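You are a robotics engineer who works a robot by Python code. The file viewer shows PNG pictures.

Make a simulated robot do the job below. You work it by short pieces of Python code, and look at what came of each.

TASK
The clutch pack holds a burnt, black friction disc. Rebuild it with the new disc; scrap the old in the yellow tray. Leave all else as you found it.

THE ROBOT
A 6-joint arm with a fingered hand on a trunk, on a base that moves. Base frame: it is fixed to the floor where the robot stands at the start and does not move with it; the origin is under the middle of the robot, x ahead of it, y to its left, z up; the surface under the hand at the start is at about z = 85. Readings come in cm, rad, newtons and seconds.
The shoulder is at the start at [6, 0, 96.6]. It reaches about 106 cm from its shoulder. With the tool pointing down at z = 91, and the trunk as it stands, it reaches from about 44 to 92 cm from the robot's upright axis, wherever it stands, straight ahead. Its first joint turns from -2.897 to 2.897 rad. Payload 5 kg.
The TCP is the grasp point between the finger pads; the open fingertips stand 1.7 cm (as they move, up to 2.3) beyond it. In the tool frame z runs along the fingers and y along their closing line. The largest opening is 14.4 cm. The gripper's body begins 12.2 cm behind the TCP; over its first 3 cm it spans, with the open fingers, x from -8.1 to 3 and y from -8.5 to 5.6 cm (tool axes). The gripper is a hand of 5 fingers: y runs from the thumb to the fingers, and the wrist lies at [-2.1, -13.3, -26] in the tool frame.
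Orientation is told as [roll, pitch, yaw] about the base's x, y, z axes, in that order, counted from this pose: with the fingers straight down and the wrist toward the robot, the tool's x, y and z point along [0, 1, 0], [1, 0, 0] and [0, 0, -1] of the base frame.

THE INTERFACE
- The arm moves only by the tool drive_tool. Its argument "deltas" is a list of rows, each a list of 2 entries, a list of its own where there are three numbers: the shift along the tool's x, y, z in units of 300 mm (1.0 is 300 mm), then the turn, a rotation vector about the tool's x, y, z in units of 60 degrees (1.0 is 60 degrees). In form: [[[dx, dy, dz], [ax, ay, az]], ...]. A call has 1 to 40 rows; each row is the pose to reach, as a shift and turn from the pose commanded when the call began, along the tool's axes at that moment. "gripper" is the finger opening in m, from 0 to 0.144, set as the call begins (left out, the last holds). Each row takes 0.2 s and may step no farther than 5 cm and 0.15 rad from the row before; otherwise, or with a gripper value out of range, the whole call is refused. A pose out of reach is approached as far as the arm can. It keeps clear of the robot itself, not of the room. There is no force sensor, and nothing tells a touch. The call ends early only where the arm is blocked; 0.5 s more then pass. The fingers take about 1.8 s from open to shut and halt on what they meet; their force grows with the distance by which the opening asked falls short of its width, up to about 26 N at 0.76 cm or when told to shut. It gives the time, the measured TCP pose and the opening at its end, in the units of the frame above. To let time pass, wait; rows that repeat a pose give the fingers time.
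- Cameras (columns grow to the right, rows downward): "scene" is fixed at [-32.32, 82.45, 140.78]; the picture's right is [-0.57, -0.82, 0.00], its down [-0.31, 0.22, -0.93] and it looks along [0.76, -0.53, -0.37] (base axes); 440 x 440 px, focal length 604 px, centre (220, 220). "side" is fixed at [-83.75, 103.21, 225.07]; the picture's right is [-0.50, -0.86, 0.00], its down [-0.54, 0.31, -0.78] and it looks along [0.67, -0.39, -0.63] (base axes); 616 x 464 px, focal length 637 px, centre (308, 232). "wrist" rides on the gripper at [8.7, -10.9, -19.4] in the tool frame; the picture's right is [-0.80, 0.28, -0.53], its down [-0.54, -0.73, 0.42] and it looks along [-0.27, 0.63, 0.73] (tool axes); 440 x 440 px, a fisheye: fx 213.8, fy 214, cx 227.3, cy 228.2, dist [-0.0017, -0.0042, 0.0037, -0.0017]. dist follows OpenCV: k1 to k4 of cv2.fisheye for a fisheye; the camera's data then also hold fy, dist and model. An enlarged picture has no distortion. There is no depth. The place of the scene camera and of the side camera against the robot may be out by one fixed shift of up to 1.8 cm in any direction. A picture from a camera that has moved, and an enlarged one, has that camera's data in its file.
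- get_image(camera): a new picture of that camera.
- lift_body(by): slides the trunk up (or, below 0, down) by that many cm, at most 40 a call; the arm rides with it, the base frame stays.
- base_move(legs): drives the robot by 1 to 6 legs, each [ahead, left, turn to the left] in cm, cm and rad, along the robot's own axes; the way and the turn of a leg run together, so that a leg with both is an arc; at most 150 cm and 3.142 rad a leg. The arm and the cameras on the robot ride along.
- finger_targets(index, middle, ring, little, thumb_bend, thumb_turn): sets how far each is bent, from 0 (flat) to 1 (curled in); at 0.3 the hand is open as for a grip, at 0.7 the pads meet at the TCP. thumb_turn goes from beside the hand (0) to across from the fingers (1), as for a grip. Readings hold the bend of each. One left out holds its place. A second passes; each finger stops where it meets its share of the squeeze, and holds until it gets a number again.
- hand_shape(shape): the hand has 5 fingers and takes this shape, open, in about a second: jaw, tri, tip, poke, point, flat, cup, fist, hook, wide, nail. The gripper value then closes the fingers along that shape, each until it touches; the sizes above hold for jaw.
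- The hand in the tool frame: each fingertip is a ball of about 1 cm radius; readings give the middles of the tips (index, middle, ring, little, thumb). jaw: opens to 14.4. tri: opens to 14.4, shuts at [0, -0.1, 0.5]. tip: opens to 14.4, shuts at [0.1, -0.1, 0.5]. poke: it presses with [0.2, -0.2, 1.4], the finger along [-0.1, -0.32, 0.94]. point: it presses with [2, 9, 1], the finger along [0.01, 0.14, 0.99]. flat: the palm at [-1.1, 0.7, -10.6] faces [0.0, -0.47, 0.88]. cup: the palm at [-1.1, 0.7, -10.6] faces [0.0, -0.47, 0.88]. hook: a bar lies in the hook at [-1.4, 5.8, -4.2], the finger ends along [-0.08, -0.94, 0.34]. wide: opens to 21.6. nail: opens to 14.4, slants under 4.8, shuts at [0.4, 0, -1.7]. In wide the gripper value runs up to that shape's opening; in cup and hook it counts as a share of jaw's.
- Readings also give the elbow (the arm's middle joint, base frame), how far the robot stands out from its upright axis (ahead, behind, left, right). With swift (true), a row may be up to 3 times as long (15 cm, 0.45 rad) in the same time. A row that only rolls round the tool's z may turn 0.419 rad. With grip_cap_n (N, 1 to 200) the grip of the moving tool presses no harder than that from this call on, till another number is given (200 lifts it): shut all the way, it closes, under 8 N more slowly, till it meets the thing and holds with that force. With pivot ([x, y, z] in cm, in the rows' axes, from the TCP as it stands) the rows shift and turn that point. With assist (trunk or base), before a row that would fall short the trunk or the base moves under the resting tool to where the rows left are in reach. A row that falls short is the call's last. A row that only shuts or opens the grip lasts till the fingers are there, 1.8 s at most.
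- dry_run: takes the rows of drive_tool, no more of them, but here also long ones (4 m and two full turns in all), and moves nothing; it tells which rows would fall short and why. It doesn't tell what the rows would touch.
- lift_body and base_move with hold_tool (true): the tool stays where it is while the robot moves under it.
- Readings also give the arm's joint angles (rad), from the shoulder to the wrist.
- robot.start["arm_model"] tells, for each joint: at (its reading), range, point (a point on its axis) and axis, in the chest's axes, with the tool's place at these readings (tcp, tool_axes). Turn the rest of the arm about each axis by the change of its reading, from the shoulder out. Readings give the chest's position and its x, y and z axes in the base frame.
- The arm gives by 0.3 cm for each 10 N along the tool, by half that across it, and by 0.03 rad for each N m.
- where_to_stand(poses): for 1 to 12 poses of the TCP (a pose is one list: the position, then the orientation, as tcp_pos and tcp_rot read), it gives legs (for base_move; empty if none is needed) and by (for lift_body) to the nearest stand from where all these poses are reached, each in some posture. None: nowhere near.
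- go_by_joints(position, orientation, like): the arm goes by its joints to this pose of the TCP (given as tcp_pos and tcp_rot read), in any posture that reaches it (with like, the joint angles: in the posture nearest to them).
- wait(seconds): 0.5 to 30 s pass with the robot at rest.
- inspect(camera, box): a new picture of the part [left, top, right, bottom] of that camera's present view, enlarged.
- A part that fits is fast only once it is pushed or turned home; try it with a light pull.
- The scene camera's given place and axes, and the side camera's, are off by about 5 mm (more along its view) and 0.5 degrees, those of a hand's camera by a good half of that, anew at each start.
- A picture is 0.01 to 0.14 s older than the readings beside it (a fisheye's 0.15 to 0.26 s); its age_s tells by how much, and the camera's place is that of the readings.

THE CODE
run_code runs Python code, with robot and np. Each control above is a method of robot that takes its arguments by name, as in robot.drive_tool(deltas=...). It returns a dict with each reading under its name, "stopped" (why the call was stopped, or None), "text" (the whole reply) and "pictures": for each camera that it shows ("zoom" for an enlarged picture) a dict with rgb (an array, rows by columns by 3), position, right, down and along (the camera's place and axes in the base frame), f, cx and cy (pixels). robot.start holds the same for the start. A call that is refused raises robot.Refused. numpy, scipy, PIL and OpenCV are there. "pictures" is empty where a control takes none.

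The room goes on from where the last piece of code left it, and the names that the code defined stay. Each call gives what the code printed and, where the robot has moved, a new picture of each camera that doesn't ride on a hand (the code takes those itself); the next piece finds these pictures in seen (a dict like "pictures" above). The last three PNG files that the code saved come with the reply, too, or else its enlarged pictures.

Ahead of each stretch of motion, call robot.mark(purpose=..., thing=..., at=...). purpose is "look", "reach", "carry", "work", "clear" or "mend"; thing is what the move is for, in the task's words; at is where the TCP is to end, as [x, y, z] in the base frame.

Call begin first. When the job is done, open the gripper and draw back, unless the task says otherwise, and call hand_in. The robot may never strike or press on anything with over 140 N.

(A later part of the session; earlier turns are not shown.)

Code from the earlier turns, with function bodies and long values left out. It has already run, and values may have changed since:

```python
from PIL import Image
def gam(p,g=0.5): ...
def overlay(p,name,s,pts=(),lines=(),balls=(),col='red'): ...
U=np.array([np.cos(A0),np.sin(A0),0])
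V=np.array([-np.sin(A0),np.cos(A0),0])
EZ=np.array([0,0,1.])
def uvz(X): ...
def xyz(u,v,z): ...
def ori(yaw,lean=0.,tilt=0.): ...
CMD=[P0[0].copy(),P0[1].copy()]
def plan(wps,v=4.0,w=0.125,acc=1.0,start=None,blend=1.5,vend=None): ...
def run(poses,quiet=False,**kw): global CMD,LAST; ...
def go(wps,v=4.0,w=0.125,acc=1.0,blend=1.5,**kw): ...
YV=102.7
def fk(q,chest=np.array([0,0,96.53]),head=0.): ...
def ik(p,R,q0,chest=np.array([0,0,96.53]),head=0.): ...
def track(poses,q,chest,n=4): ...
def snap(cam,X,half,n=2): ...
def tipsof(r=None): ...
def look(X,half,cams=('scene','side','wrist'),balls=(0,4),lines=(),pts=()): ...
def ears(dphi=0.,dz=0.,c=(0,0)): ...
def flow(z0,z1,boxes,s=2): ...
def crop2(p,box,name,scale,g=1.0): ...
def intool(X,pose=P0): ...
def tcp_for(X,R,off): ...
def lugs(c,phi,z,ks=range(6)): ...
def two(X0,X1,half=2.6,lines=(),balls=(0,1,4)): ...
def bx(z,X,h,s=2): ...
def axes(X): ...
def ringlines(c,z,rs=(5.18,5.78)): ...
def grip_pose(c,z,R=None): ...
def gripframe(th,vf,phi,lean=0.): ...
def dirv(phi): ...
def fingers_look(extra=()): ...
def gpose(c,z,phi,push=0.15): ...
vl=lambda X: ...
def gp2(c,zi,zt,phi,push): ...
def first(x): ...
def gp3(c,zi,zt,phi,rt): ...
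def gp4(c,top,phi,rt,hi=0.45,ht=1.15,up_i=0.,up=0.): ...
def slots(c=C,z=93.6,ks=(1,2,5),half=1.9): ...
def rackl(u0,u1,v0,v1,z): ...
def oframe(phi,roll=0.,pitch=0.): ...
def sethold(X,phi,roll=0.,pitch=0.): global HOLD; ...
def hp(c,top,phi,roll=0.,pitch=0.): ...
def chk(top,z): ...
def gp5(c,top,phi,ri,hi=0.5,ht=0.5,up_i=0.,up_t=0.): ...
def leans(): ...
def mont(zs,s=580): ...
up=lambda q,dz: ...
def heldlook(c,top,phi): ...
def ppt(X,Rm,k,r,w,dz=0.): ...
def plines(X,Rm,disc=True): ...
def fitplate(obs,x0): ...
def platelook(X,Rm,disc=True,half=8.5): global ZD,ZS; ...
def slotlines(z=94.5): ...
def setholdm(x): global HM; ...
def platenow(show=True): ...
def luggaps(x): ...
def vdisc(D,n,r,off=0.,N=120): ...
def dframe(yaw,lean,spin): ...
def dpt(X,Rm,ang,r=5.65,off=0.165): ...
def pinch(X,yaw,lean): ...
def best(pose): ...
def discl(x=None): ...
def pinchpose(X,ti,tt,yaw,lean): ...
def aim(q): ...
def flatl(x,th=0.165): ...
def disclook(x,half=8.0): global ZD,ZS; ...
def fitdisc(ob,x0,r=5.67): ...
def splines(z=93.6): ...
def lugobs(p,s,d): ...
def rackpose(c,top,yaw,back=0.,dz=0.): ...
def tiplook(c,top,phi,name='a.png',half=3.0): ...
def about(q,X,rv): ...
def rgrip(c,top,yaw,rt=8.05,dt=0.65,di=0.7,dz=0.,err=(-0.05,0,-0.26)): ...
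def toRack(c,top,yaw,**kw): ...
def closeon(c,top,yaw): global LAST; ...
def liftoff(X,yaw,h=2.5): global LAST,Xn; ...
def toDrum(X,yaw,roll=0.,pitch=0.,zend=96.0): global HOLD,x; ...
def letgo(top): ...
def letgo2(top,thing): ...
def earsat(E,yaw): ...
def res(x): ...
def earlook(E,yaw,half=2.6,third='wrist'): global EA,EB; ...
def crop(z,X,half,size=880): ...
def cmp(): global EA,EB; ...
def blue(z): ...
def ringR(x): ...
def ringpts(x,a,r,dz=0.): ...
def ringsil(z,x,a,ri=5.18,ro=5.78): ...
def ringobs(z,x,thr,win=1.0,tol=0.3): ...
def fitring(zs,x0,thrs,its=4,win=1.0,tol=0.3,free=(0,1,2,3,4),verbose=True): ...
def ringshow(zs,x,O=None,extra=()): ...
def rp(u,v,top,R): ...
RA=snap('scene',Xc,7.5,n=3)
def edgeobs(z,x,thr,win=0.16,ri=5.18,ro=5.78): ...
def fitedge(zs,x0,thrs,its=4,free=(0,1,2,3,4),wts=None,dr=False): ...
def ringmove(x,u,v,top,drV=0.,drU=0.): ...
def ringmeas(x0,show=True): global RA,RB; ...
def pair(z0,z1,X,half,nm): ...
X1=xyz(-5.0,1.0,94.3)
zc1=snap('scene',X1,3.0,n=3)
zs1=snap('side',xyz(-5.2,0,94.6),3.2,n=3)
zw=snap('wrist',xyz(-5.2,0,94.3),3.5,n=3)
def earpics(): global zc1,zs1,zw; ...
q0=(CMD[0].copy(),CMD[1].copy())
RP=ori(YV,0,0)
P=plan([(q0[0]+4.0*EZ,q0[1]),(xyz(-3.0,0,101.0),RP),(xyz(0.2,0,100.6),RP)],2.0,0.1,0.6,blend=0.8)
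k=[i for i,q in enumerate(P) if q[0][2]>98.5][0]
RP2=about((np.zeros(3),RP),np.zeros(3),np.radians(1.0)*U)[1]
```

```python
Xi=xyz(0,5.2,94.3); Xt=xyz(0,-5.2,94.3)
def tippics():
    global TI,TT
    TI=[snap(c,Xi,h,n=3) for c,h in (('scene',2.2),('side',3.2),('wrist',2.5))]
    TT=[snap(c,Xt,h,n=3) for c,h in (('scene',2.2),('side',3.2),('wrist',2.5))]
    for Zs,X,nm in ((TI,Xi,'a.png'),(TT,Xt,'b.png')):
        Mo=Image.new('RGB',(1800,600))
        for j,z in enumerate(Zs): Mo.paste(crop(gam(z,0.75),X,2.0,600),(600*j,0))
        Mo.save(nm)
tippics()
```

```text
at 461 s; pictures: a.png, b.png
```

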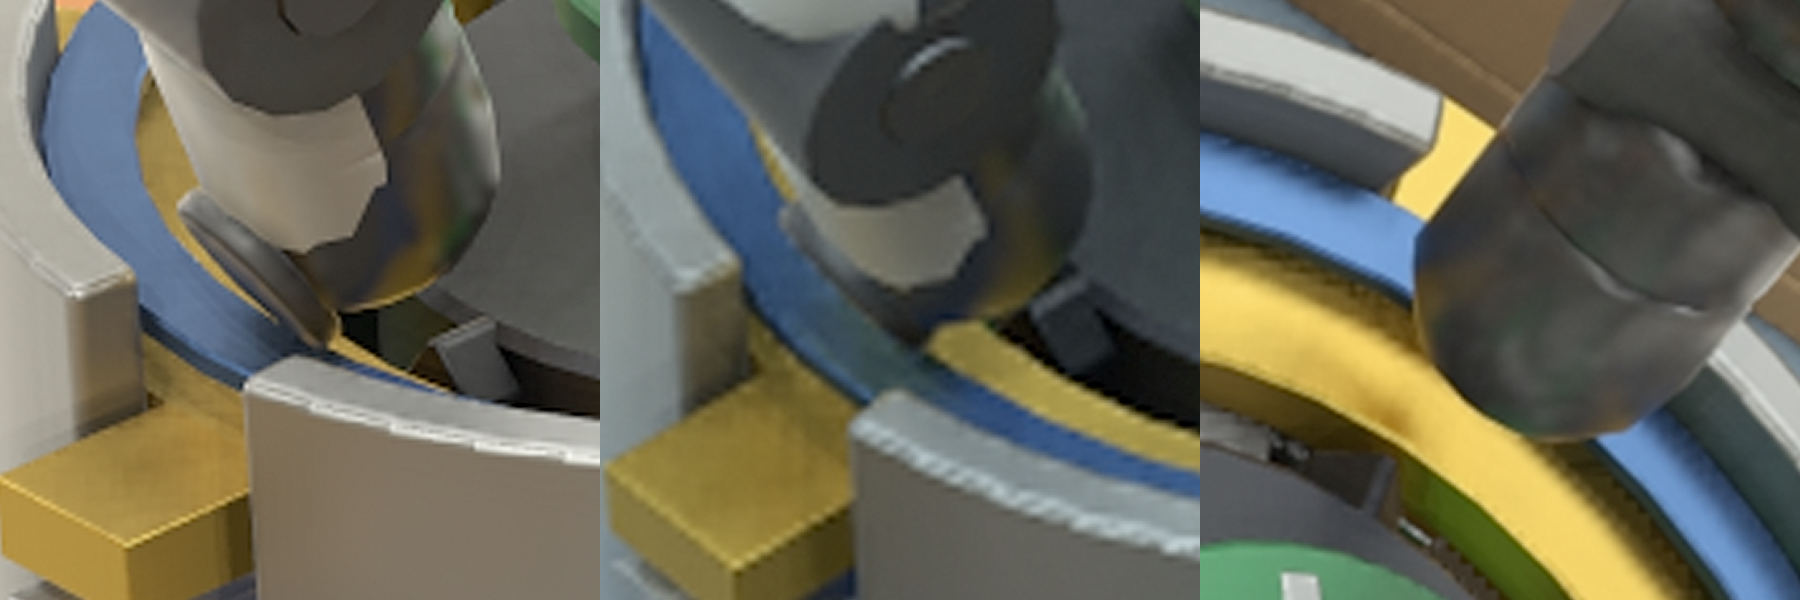

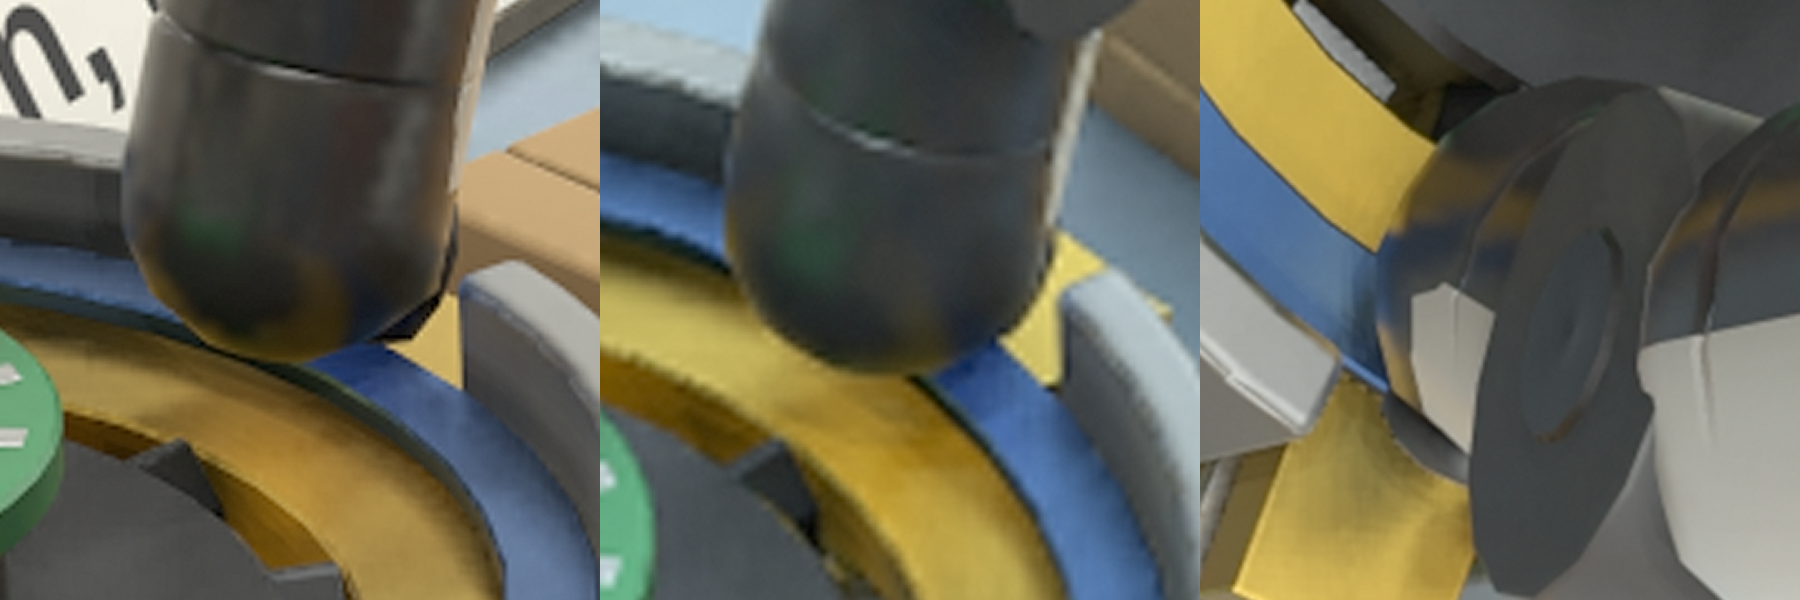

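```python
robot.mark(purpose='work',thing='snap ring: press home on both sides',at=xyz(0,0.15,95.2).tolist())
qa=(CMD[0]+0.12*V,CMD[1])
r=run([qa,qa],gripper=0.0815,grip_cap_n=200,quiet=True)
r=go([(qa[0]-0.6*EZ,qa[1])],v=0.2,acc=0.2)
xe=ringmeas([0.03,-0.01,93.85,-0.3,-0.1],show=False); tippics(); ringshow([RA],xe); Image.open('a.png').save('c.png'); tippics()
```

```text
t 463.2 tcp uvz [ 0.16  0.2  95.65] err [-0.04 -0.05 -0.7 ] rot err deg [0.54 0.17 0.09] w 8.26 stopped None
 tips uvz [[0.16, 5.3, 95.09], [1.39, -0.39, 102.43], [3.65, -0.84, 103.55], [5.26, -0.98, 104.54], [0.16, -4.97, 95.08]]
 tool [[0.0, 5.09, 0.6], [-1.25, -0.54, -6.78], [-3.51, -0.98, -7.9], [-5.13, -1.11, -8.88], [0.0, -5.18, 0.53]] [0.47, 0.93, 0.95, 0.96, 0.46, 1.0] q [-0.522, 0.394, 0.0, 1.421, 0.272, 1.41, -1.885]
['scene', 'side'] ring [ 0.02 -0.04 93.76 -0.02 -0.14  0.    0.  ] n [88, 87] mad 0.011
at 463 s; pictures: scene, side, c.png, a.png, b.png
```

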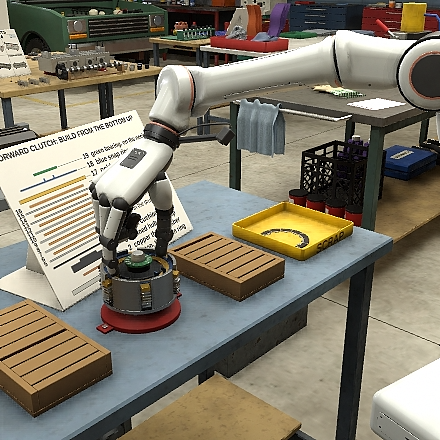

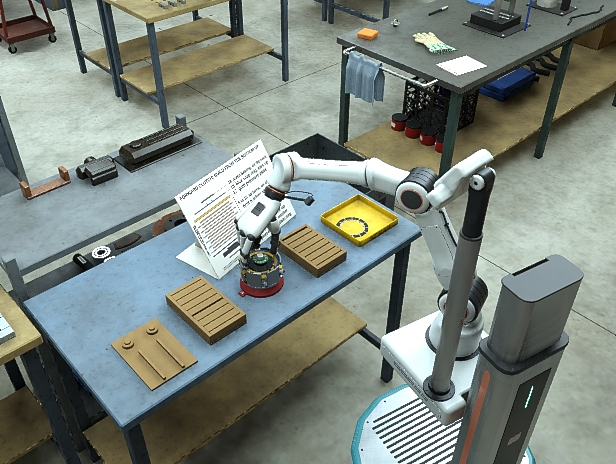

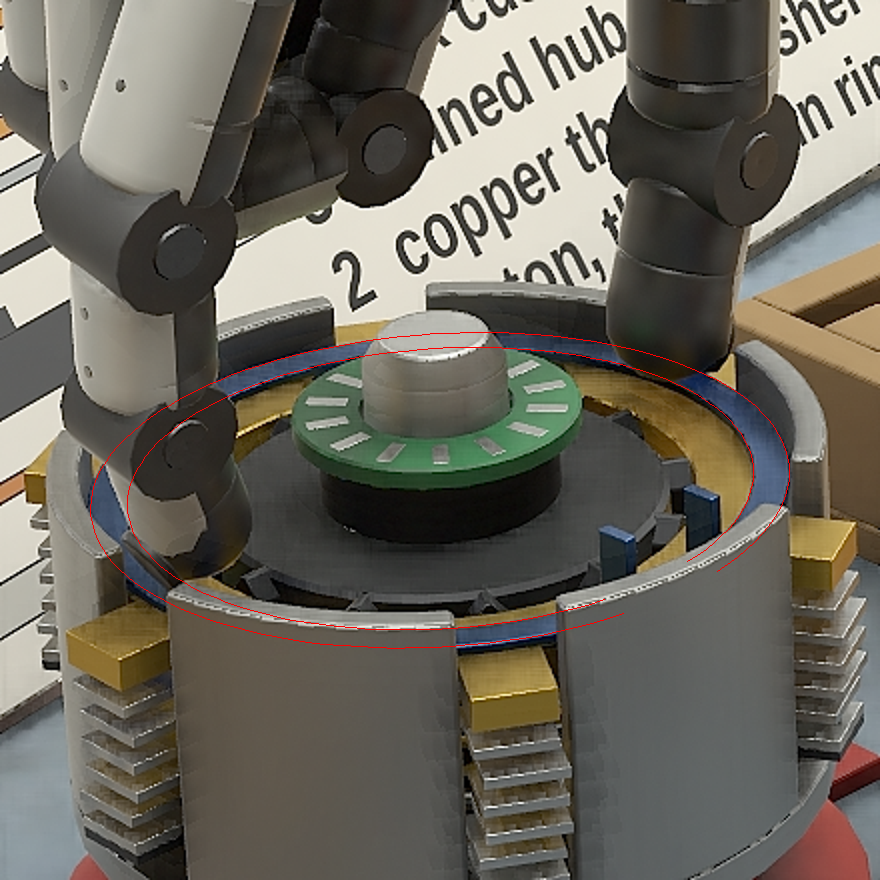

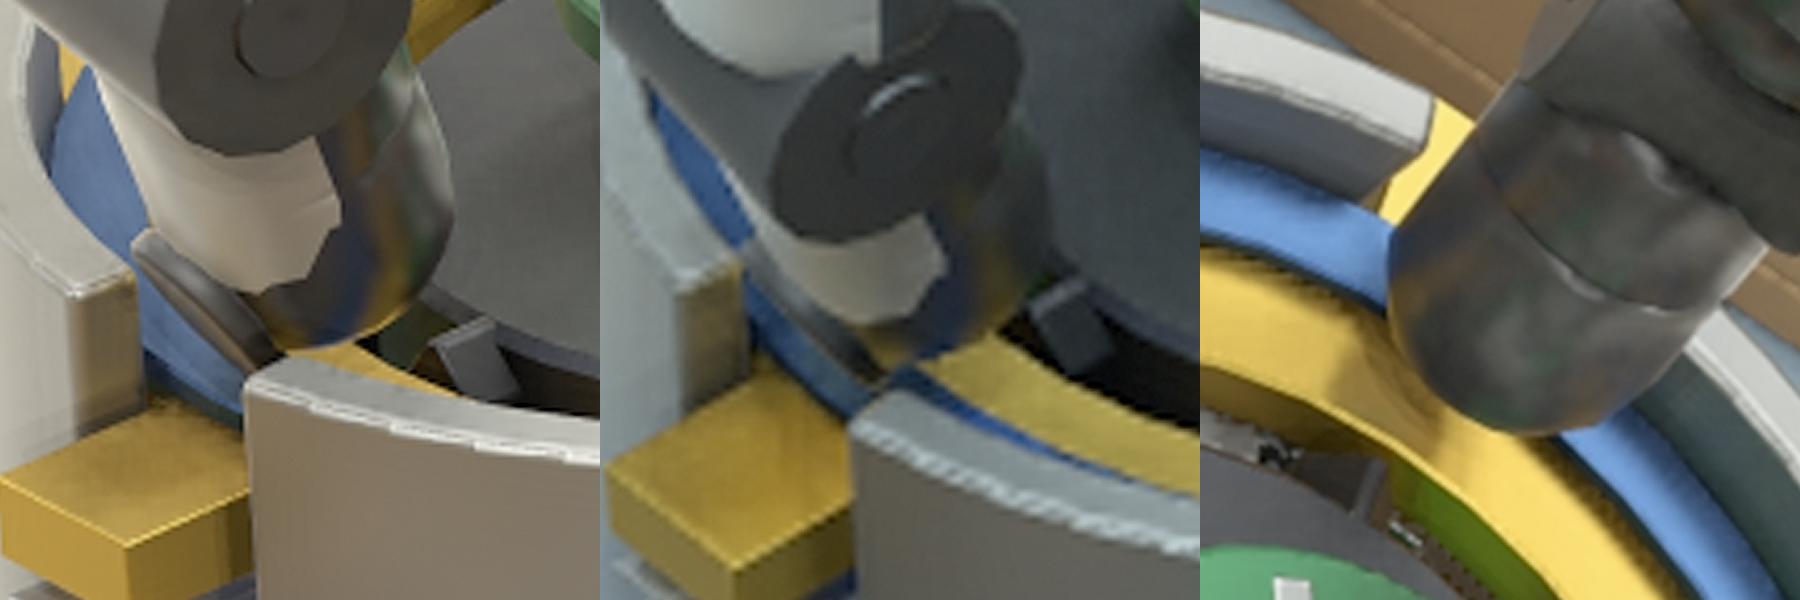

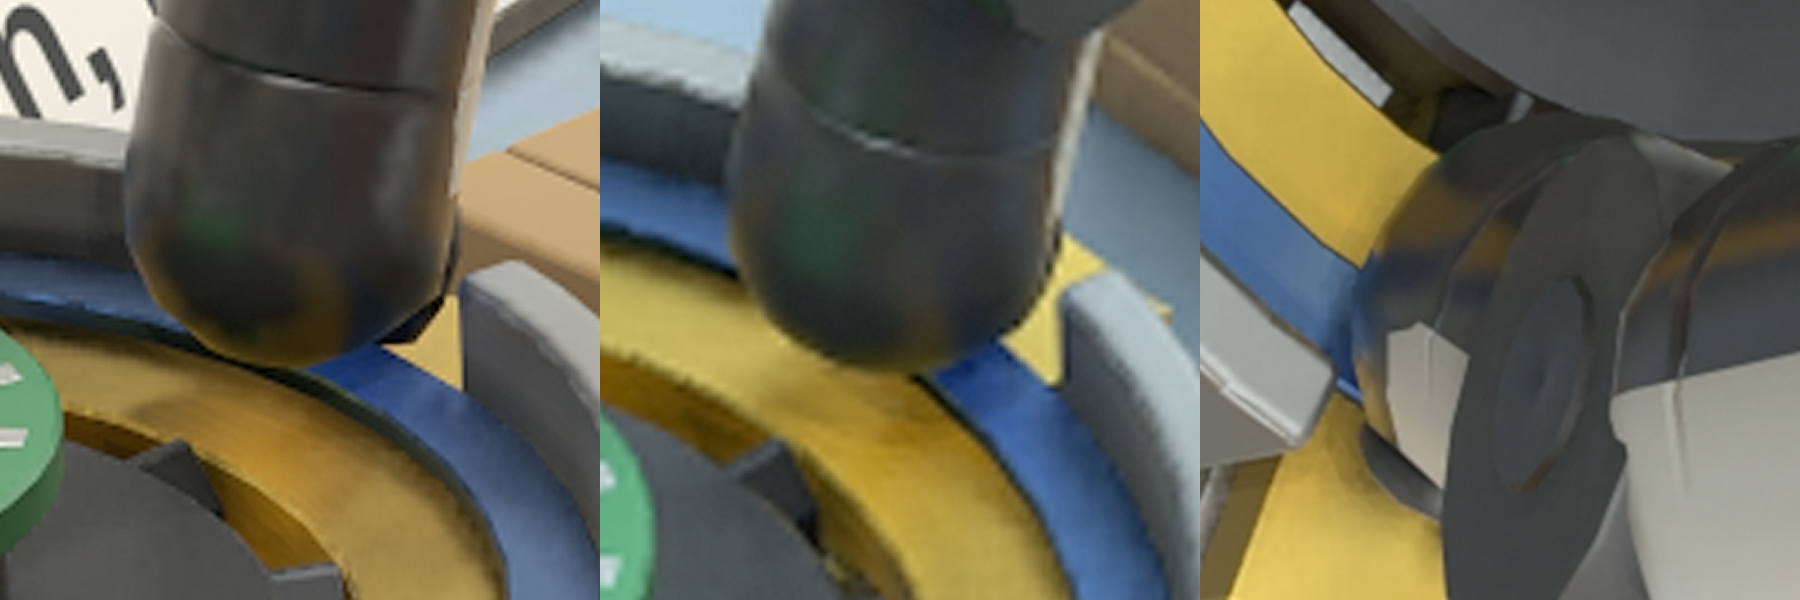

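```python
r=go([(CMD[0]-0.3*EZ,CMD[1])],v=0.2,acc=0.2)
xe=ringmeas([0.03,-0.01,93.76,-0.1,-0.1])
```

```text
t 464.0 tcp uvz [ 0.15 -0.04 95.53] err [-0.03  0.19 -0.88] rot err deg [0.48 0.29 0.09] w 8.05 stopped None
 tips uvz [[0.09, 5.03, 95.16], [1.36, -0.64, 102.31], [3.62, -1.09, 103.44], [5.23, -1.23, 104.43], [0.06, -5.35, 95.1]]
 tool [[0.06, 5.07, 0.42], [-1.25, -0.54, -6.78], [-3.51, -0.98, -7.9], [-5.13, -1.11, -8.88], [0.09, -5.31, 0.38]] [0.47, 0.93, 0.95, 0.96, 0.48, 1.0] q [-0.522, 0.394, 0.0, 1.424, 0.276, 1.407, -1.888]
['scene', 'side'] ring [ 0.02 -0.03 93.76 -0.08 -0.13  0.    0.  ] n [89, 85] mad 0.012
at 464 s; pictures: scene, side, a.png, b.png
```

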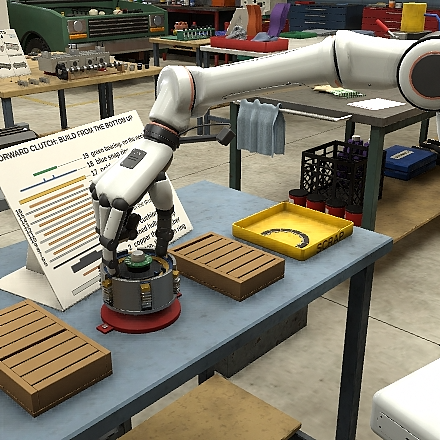

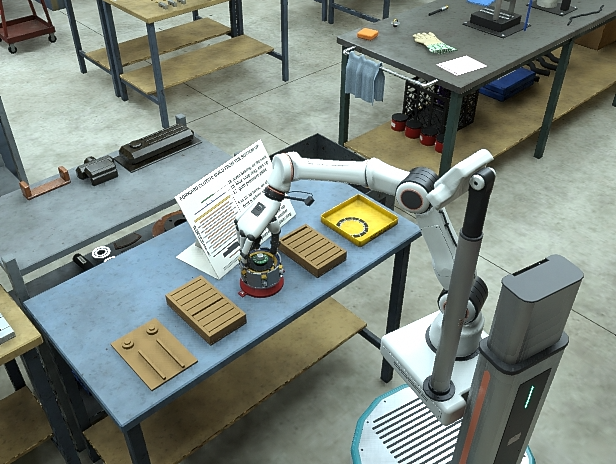

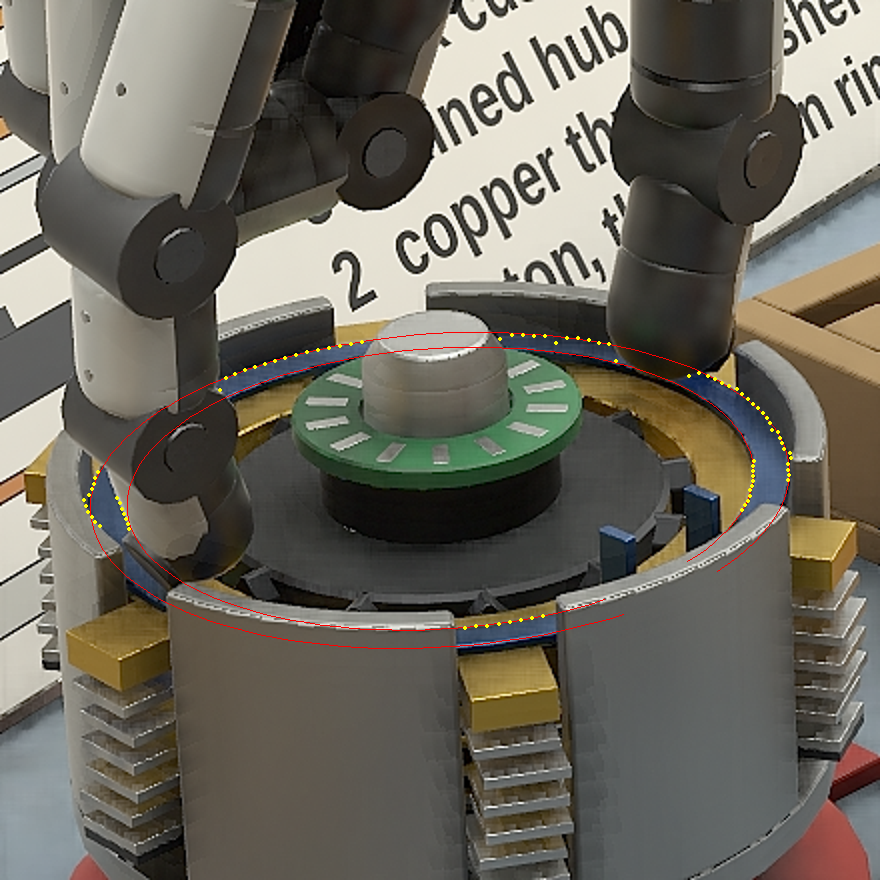

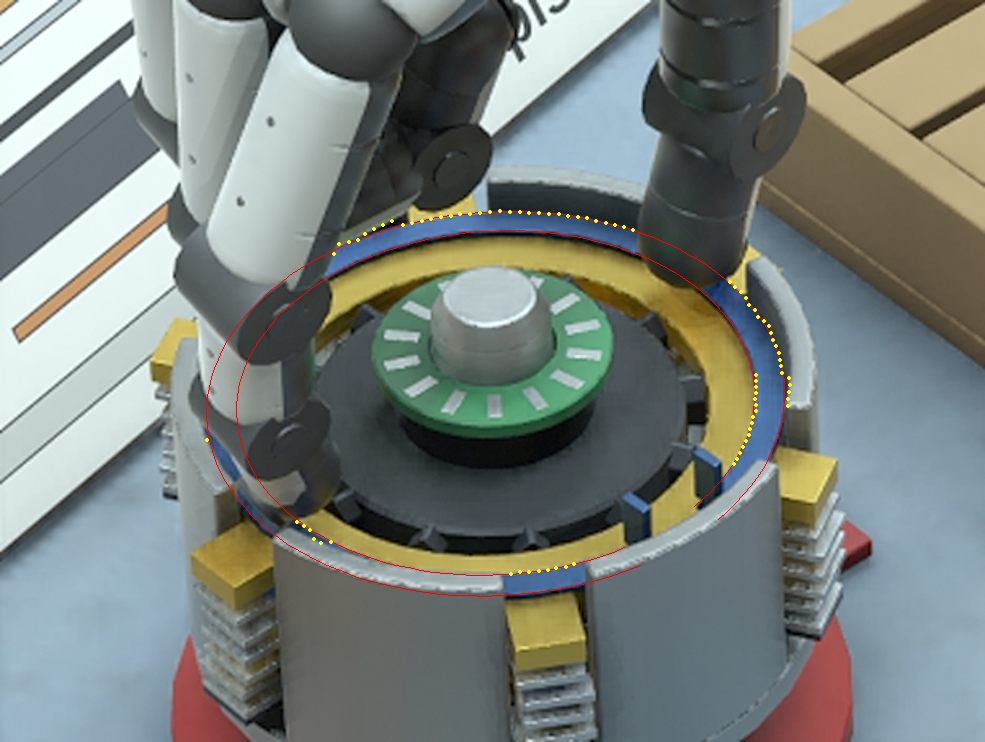

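```python
robot.mark(purpose='reach',thing='snap ring ears, for a light pull',at=xyz(-4.8,0.0,94.25).tolist())
RE=q0[1]; print(uvz(q0[0]))
P=plan([(xyz(0.1,0.1,99.3),RP2),(xyz(-3.5,0.05,100.0),RE),(xyz(-4.8,0.05,98.3),RE)],2.0,0.1,0.5,blend=0.8)
k=[i for i,q in enumerate(P) if q[0][2]>98.8][0]; print(k,len(P))
run(P[:k+1],quiet=True); r=run(P[k+1:],gripper=0.024)
xe=ringmeas([0.03,-0.01,93.76,-0.1,-0.1],show=False)
earlook(xyz(-5.19,-0.3,94.92),2.4)
```

```text
[-4.81  0.17 94.22]
4 9
t 466.6 tcp uvz [-4.86  0.07 98.32] err [ 0.06 -0.02 -0.02] rot err deg [ 0.05 -0.34  0.12] w 3.1 stopped None
 tips uvz [[-5.3, 2.3, 99.96], [-3.74, -0.55, 105.12], [-1.49, -0.95, 106.28], [0.11, -1.05, 107.29], [-5.13, -2.48, 100.12]]
 tool [[0.35, 2.26, -1.61], [-1.25, -0.54, -6.78], [-3.51, -0.98, -7.9], [-5.13, -1.11, -8.88], [0.3, -2.52, -1.85]] [0.72, 0.93, 0.95, 0.96, 0.5, 1.0] q [-0.548, 0.234, 0.0, 1.573, 0.283, 1.396, -1.888]
['scene', 'side'] ring [ 0.03 -0.02 93.76 -0.23 -0.11  0.    0.  ] n [118, 123] mad 0.01
at 467 s; pictures: scene, side, a.png, b.png, c.png
```

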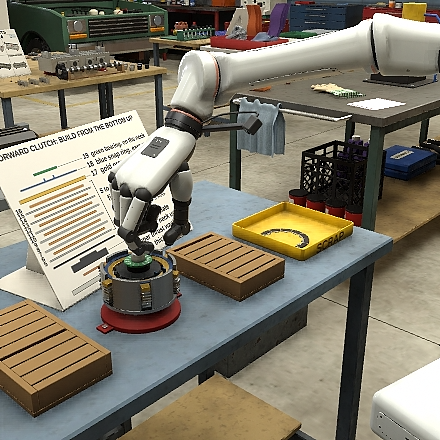

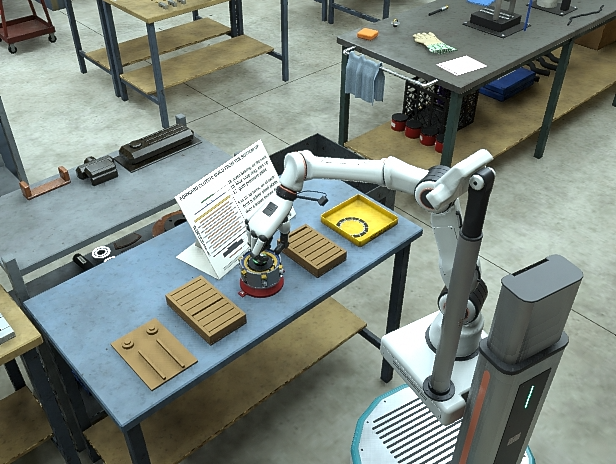

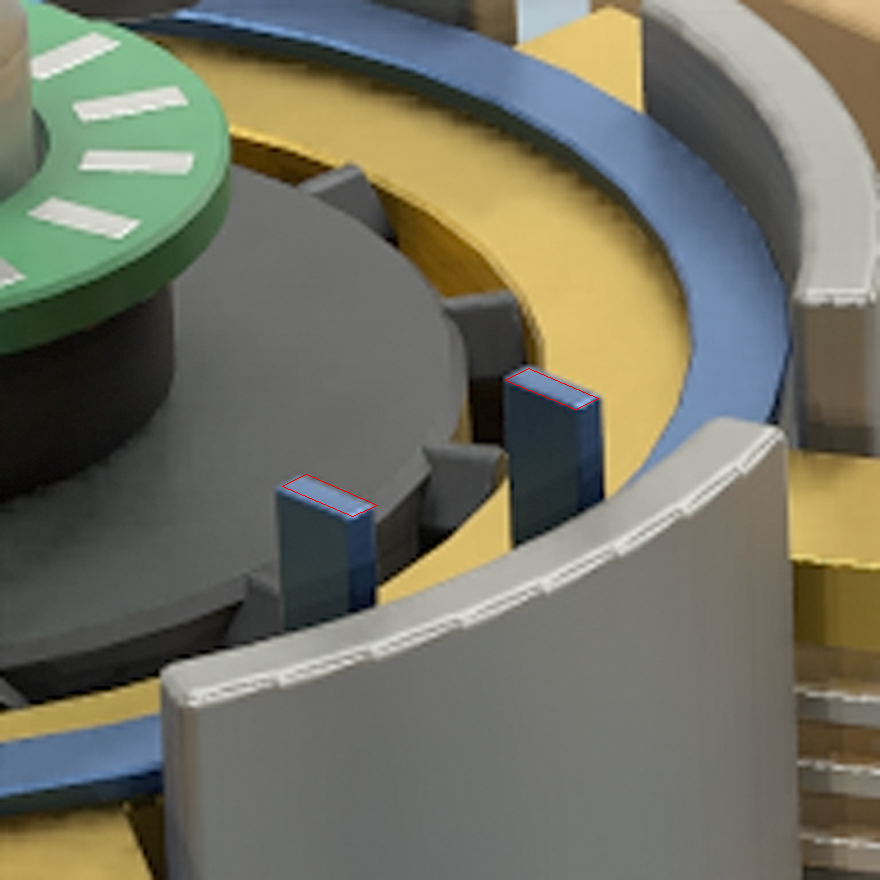

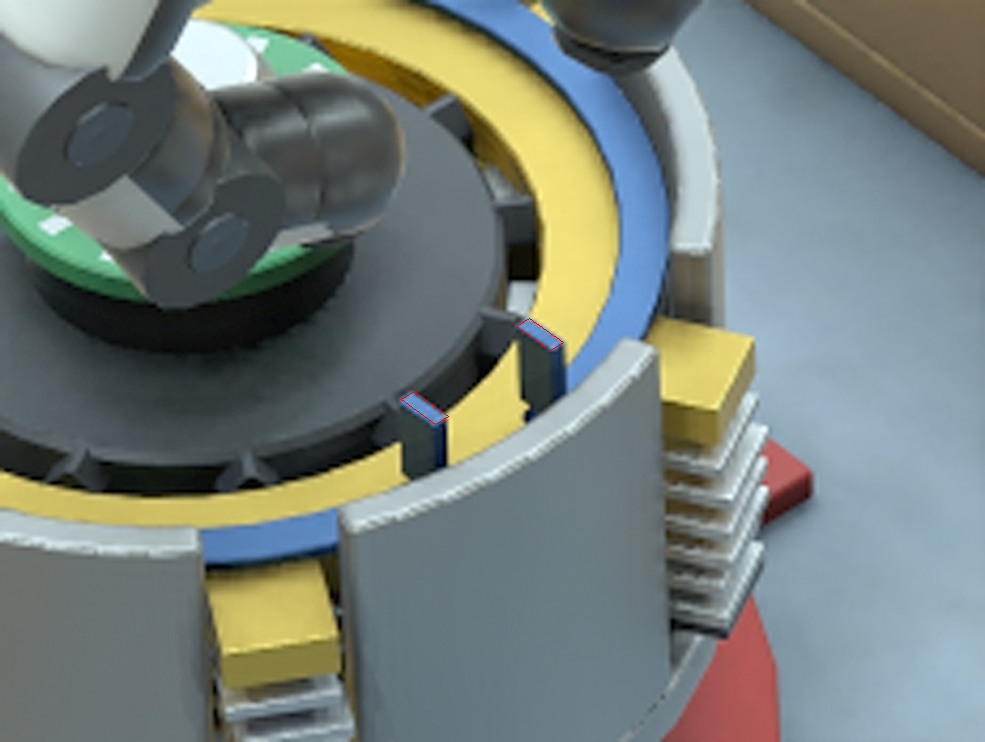

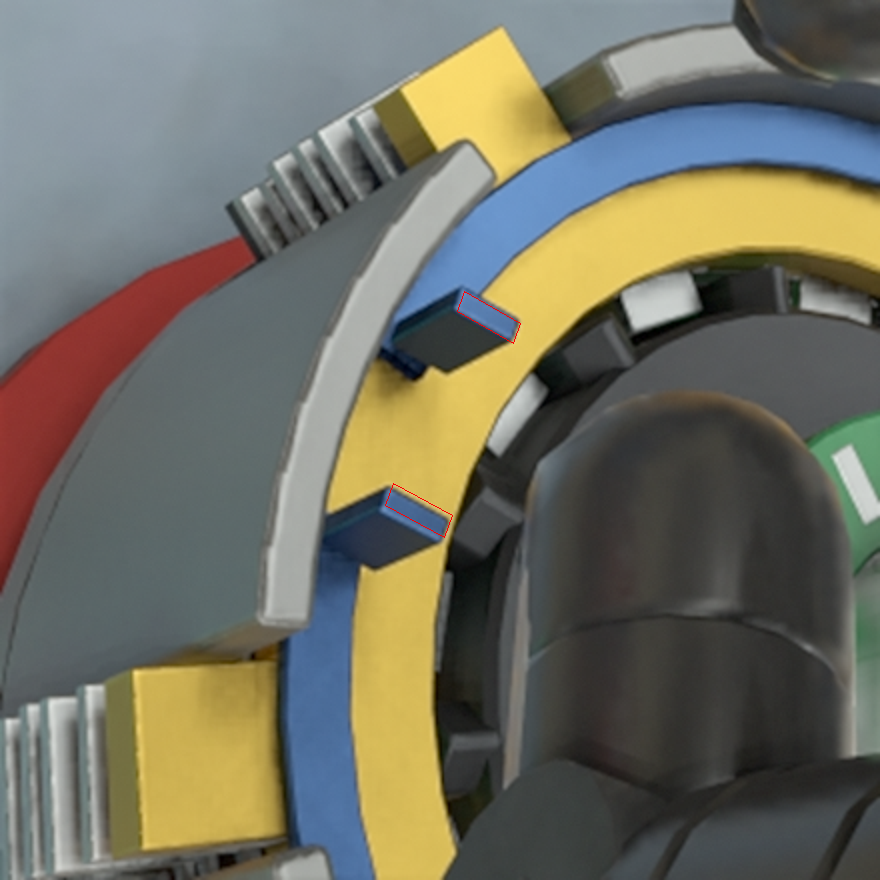

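```python
qe=(xyz(-4.8,-0.05,94.1),RE)
r=go([qe],v=1.2,acc=0.35,quiet=True)
r=run([qe]*2,gripper=0.0,grip_cap_n=7,quiet=True)
r=run([qe],gripper=0.0,grip_cap_n=10)
xe=ringmeas([0.03,-0.01,93.76,-0.1,-0.1],show=False); earpics()
```

```text
t 470.6 tcp uvz [-4.97 -0.1  94.22] err [ 0.17  0.05 -0.12] rot err deg [-0.36 -0.12  0.35] w 1.32 stopped None
 tips uvz [[-5.48, 1.59, 95.78], [-3.93, -0.58, 102.68], [-1.69, -0.87, 103.62], [-0.0, -0.97, 104.38], [-5.25, -1.98, 95.9]]
 tool [[0.43, 1.73, -1.53], [-1.25, -0.31, -8.44], [-3.5, -0.63, -9.33], [-5.21, -0.75, -10.05], [0.28, -1.84, -1.73]] [0.73, 1.0, 1.0, 1.0, 0.51, 1.0] q [-0.545, 0.251, 0.0, 1.653, 0.353, 1.3, -1.934]
['scene', 'side'] ring [ 0.07 -0.03 93.74 -0.32 -0.05  0.    0.  ] n [78, 75] mad 0.008
at 471 s; pictures: scene, side, a.png, b.png, c.png
```

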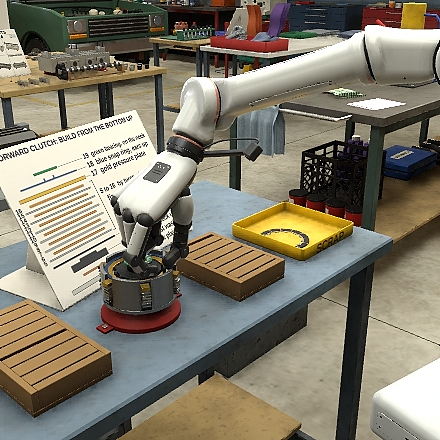

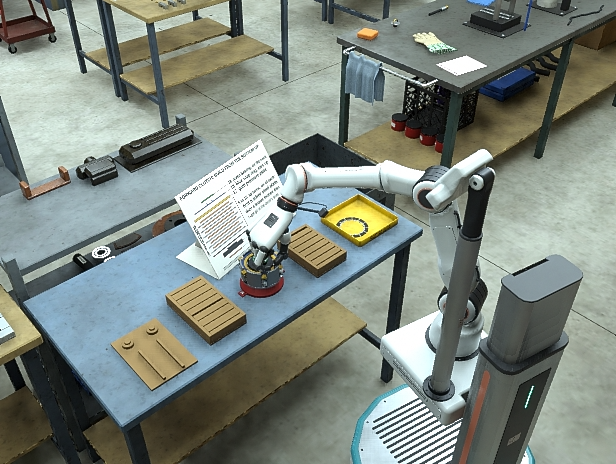

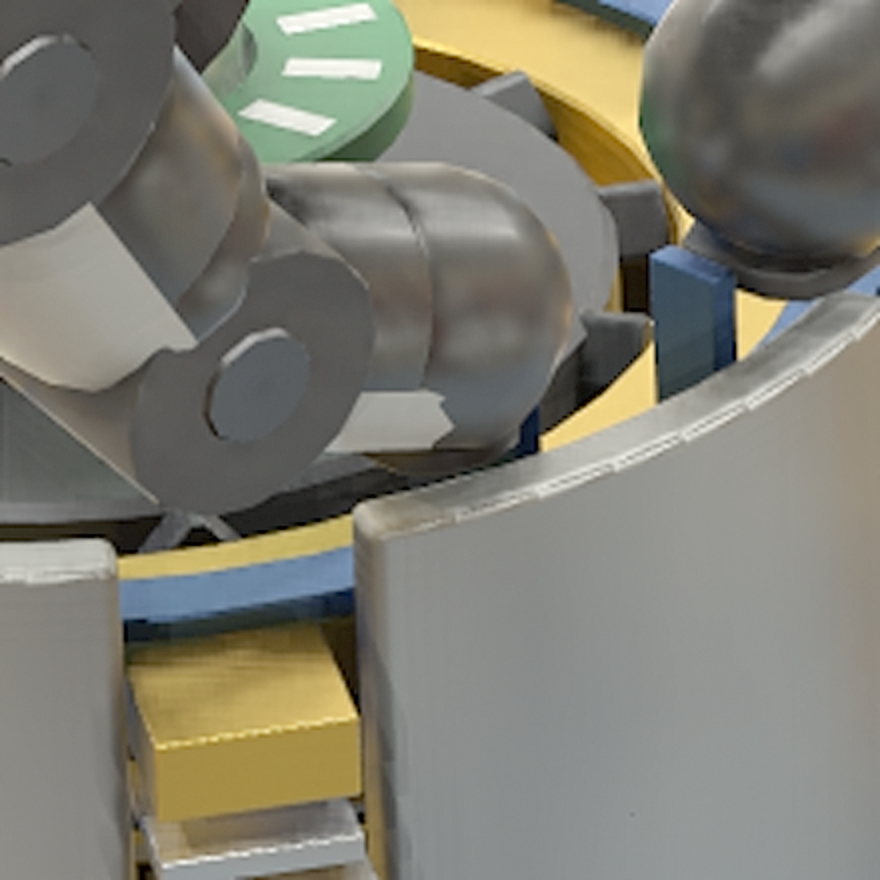

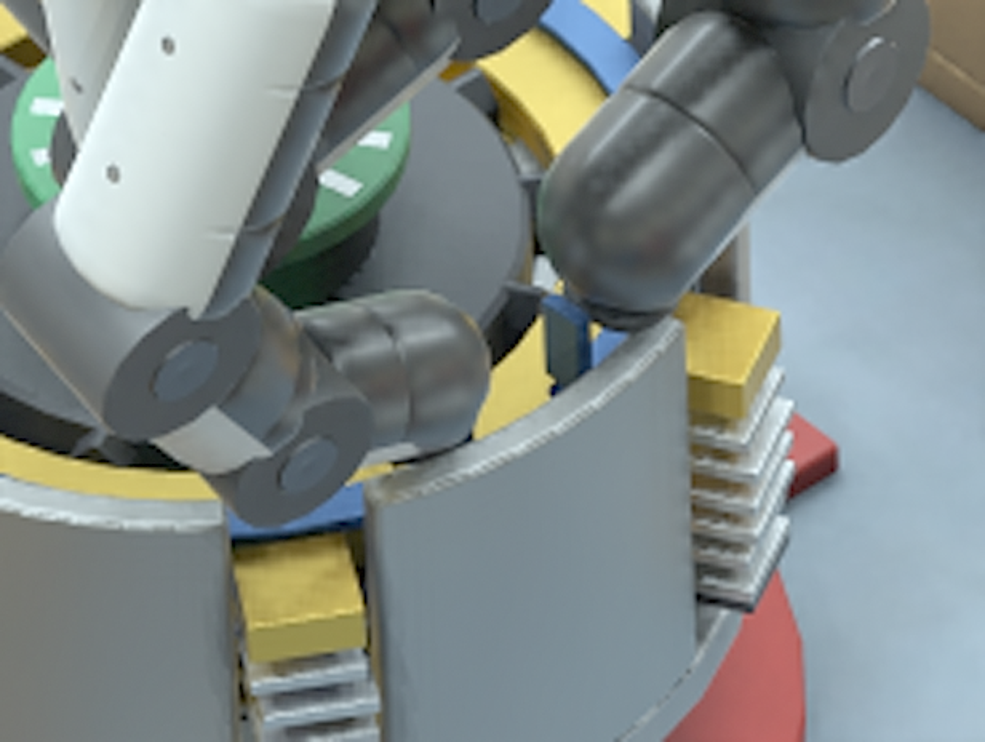

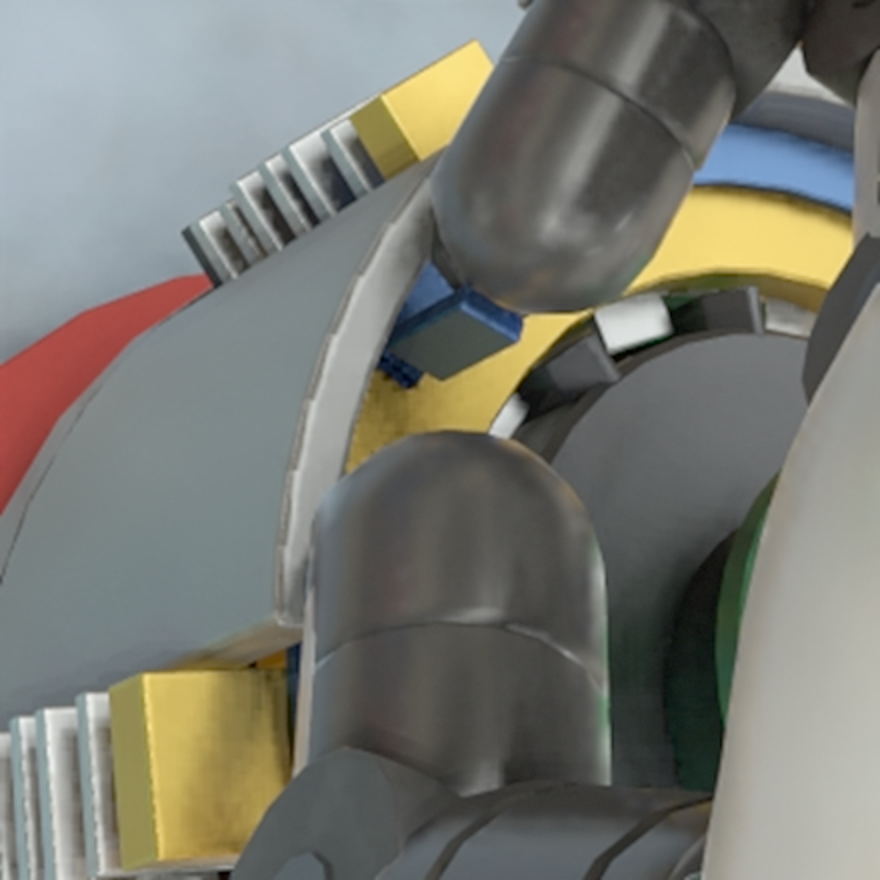

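```python
robot.mark(purpose='work',thing='snap ring: light pull check',at=xyz(-4.85,-0.05,94.5).tolist())
r=go([(qe[0]+0.42*EZ,qe[1])],v=0.15,acc=0.2)
xe=ringmeas([0.03,-0.01,93.77,-0.2,0.5],show=False); earpics()
```

```text
t 471.6 tcp uvz [-4.91 -0.09 94.42] err [0.11 0.04 0.1 ] rot err deg [-0.25 -0.12  0.12] w 1.17 stopped None
 tips uvz [[-5.49, 1.63, 95.85], [-3.87, -0.55, 102.88], [-1.64, -0.83, 103.82], [0.06, -0.92, 104.58], [-5.19, -1.97, 96.1]]
 tool [[0.49, 1.76, -1.41], [-1.25, -0.31, -8.44], [-3.5, -0.63, -9.33], [-5.21, -0.75, -10.05], [0.28, -1.84, -1.73]] [0.73, 1.0, 1.0, 1.0, 0.51, 1.0] q [-0.543, 0.251, 0.0, 1.649, 0.349, 1.306, -1.932]
['scene', 'side'] ring [ 0.08 -0.04 93.73 -0.32 -0.03  0.    0.  ] n [80, 74] mad 0.007
at 472 s; pictures: scene, side, a.png, b.png, c.png
```

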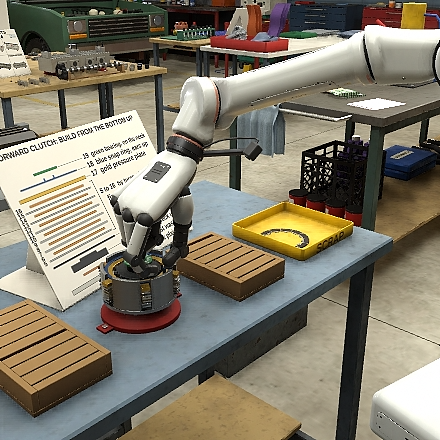

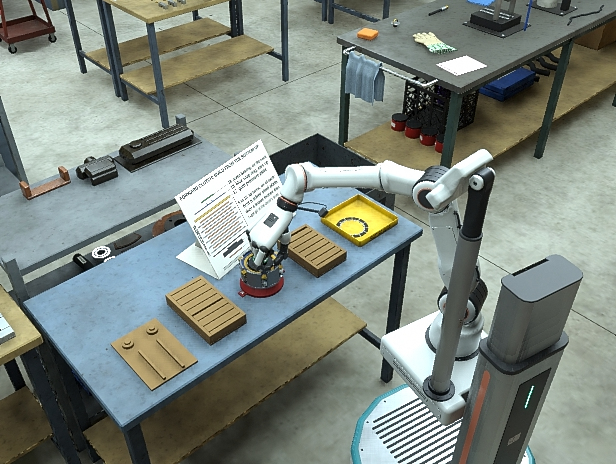

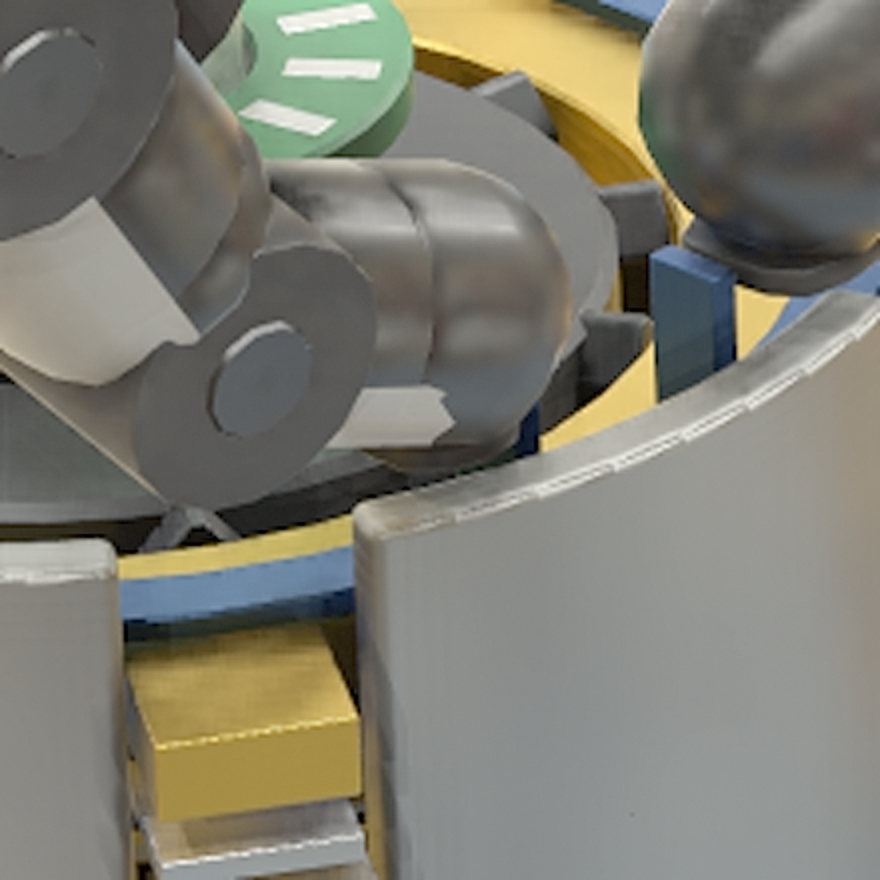

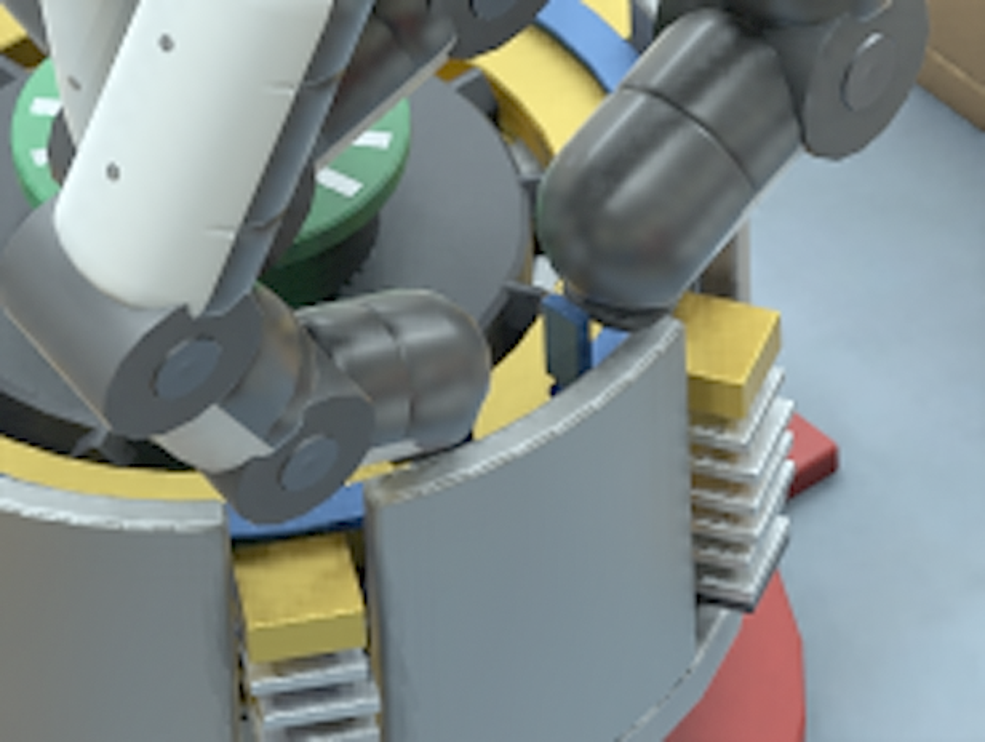

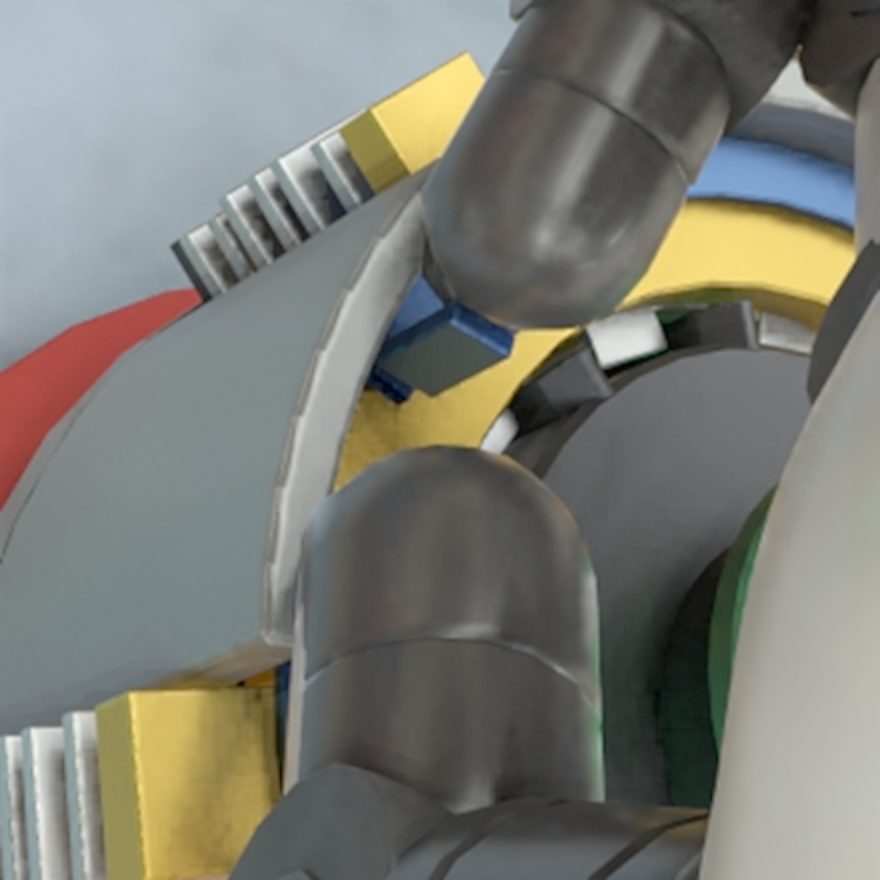

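```python
r=go([(qe[0]+0.62*EZ,qe[1])],v=0.12,acc=0.2)
xe=ringmeas([0.03,-0.01,93.77,-0.2,0.3],show=False); earpics()
```

```text
t 472.4 tcp uvz [-4.83 -0.1  94.94] err [ 0.03  0.05 -0.22] rot err deg [-0.42 -0.06  0.06] w 1.22 stopped None
 tips uvz [[-5.35, 1.49, 96.49], [-3.8, -0.58, 103.4], [-1.57, -0.86, 104.34], [0.13, -0.96, 105.11], [-5.11, -1.99, 96.62]]
 tool [[0.43, 1.64, -1.52], [-1.25, -0.31, -8.44], [-3.5, -0.63, -9.33], [-5.21, -0.75, -10.05], [0.28, -1.84, -1.73]] [0.73, 1.0, 1.0, 1.0, 0.51, 1.0] q [-0.543, 0.25, 0.0, 1.642, 0.344, 1.314, -1.93]
['scene', 'side'] ring [ 0.03 -0.05 94.02  1.52  2.17  0.    0.  ] n [115, 98] mad 0.009
at 472 s; pictures: scene, side, a.png, b.png, c.png
```

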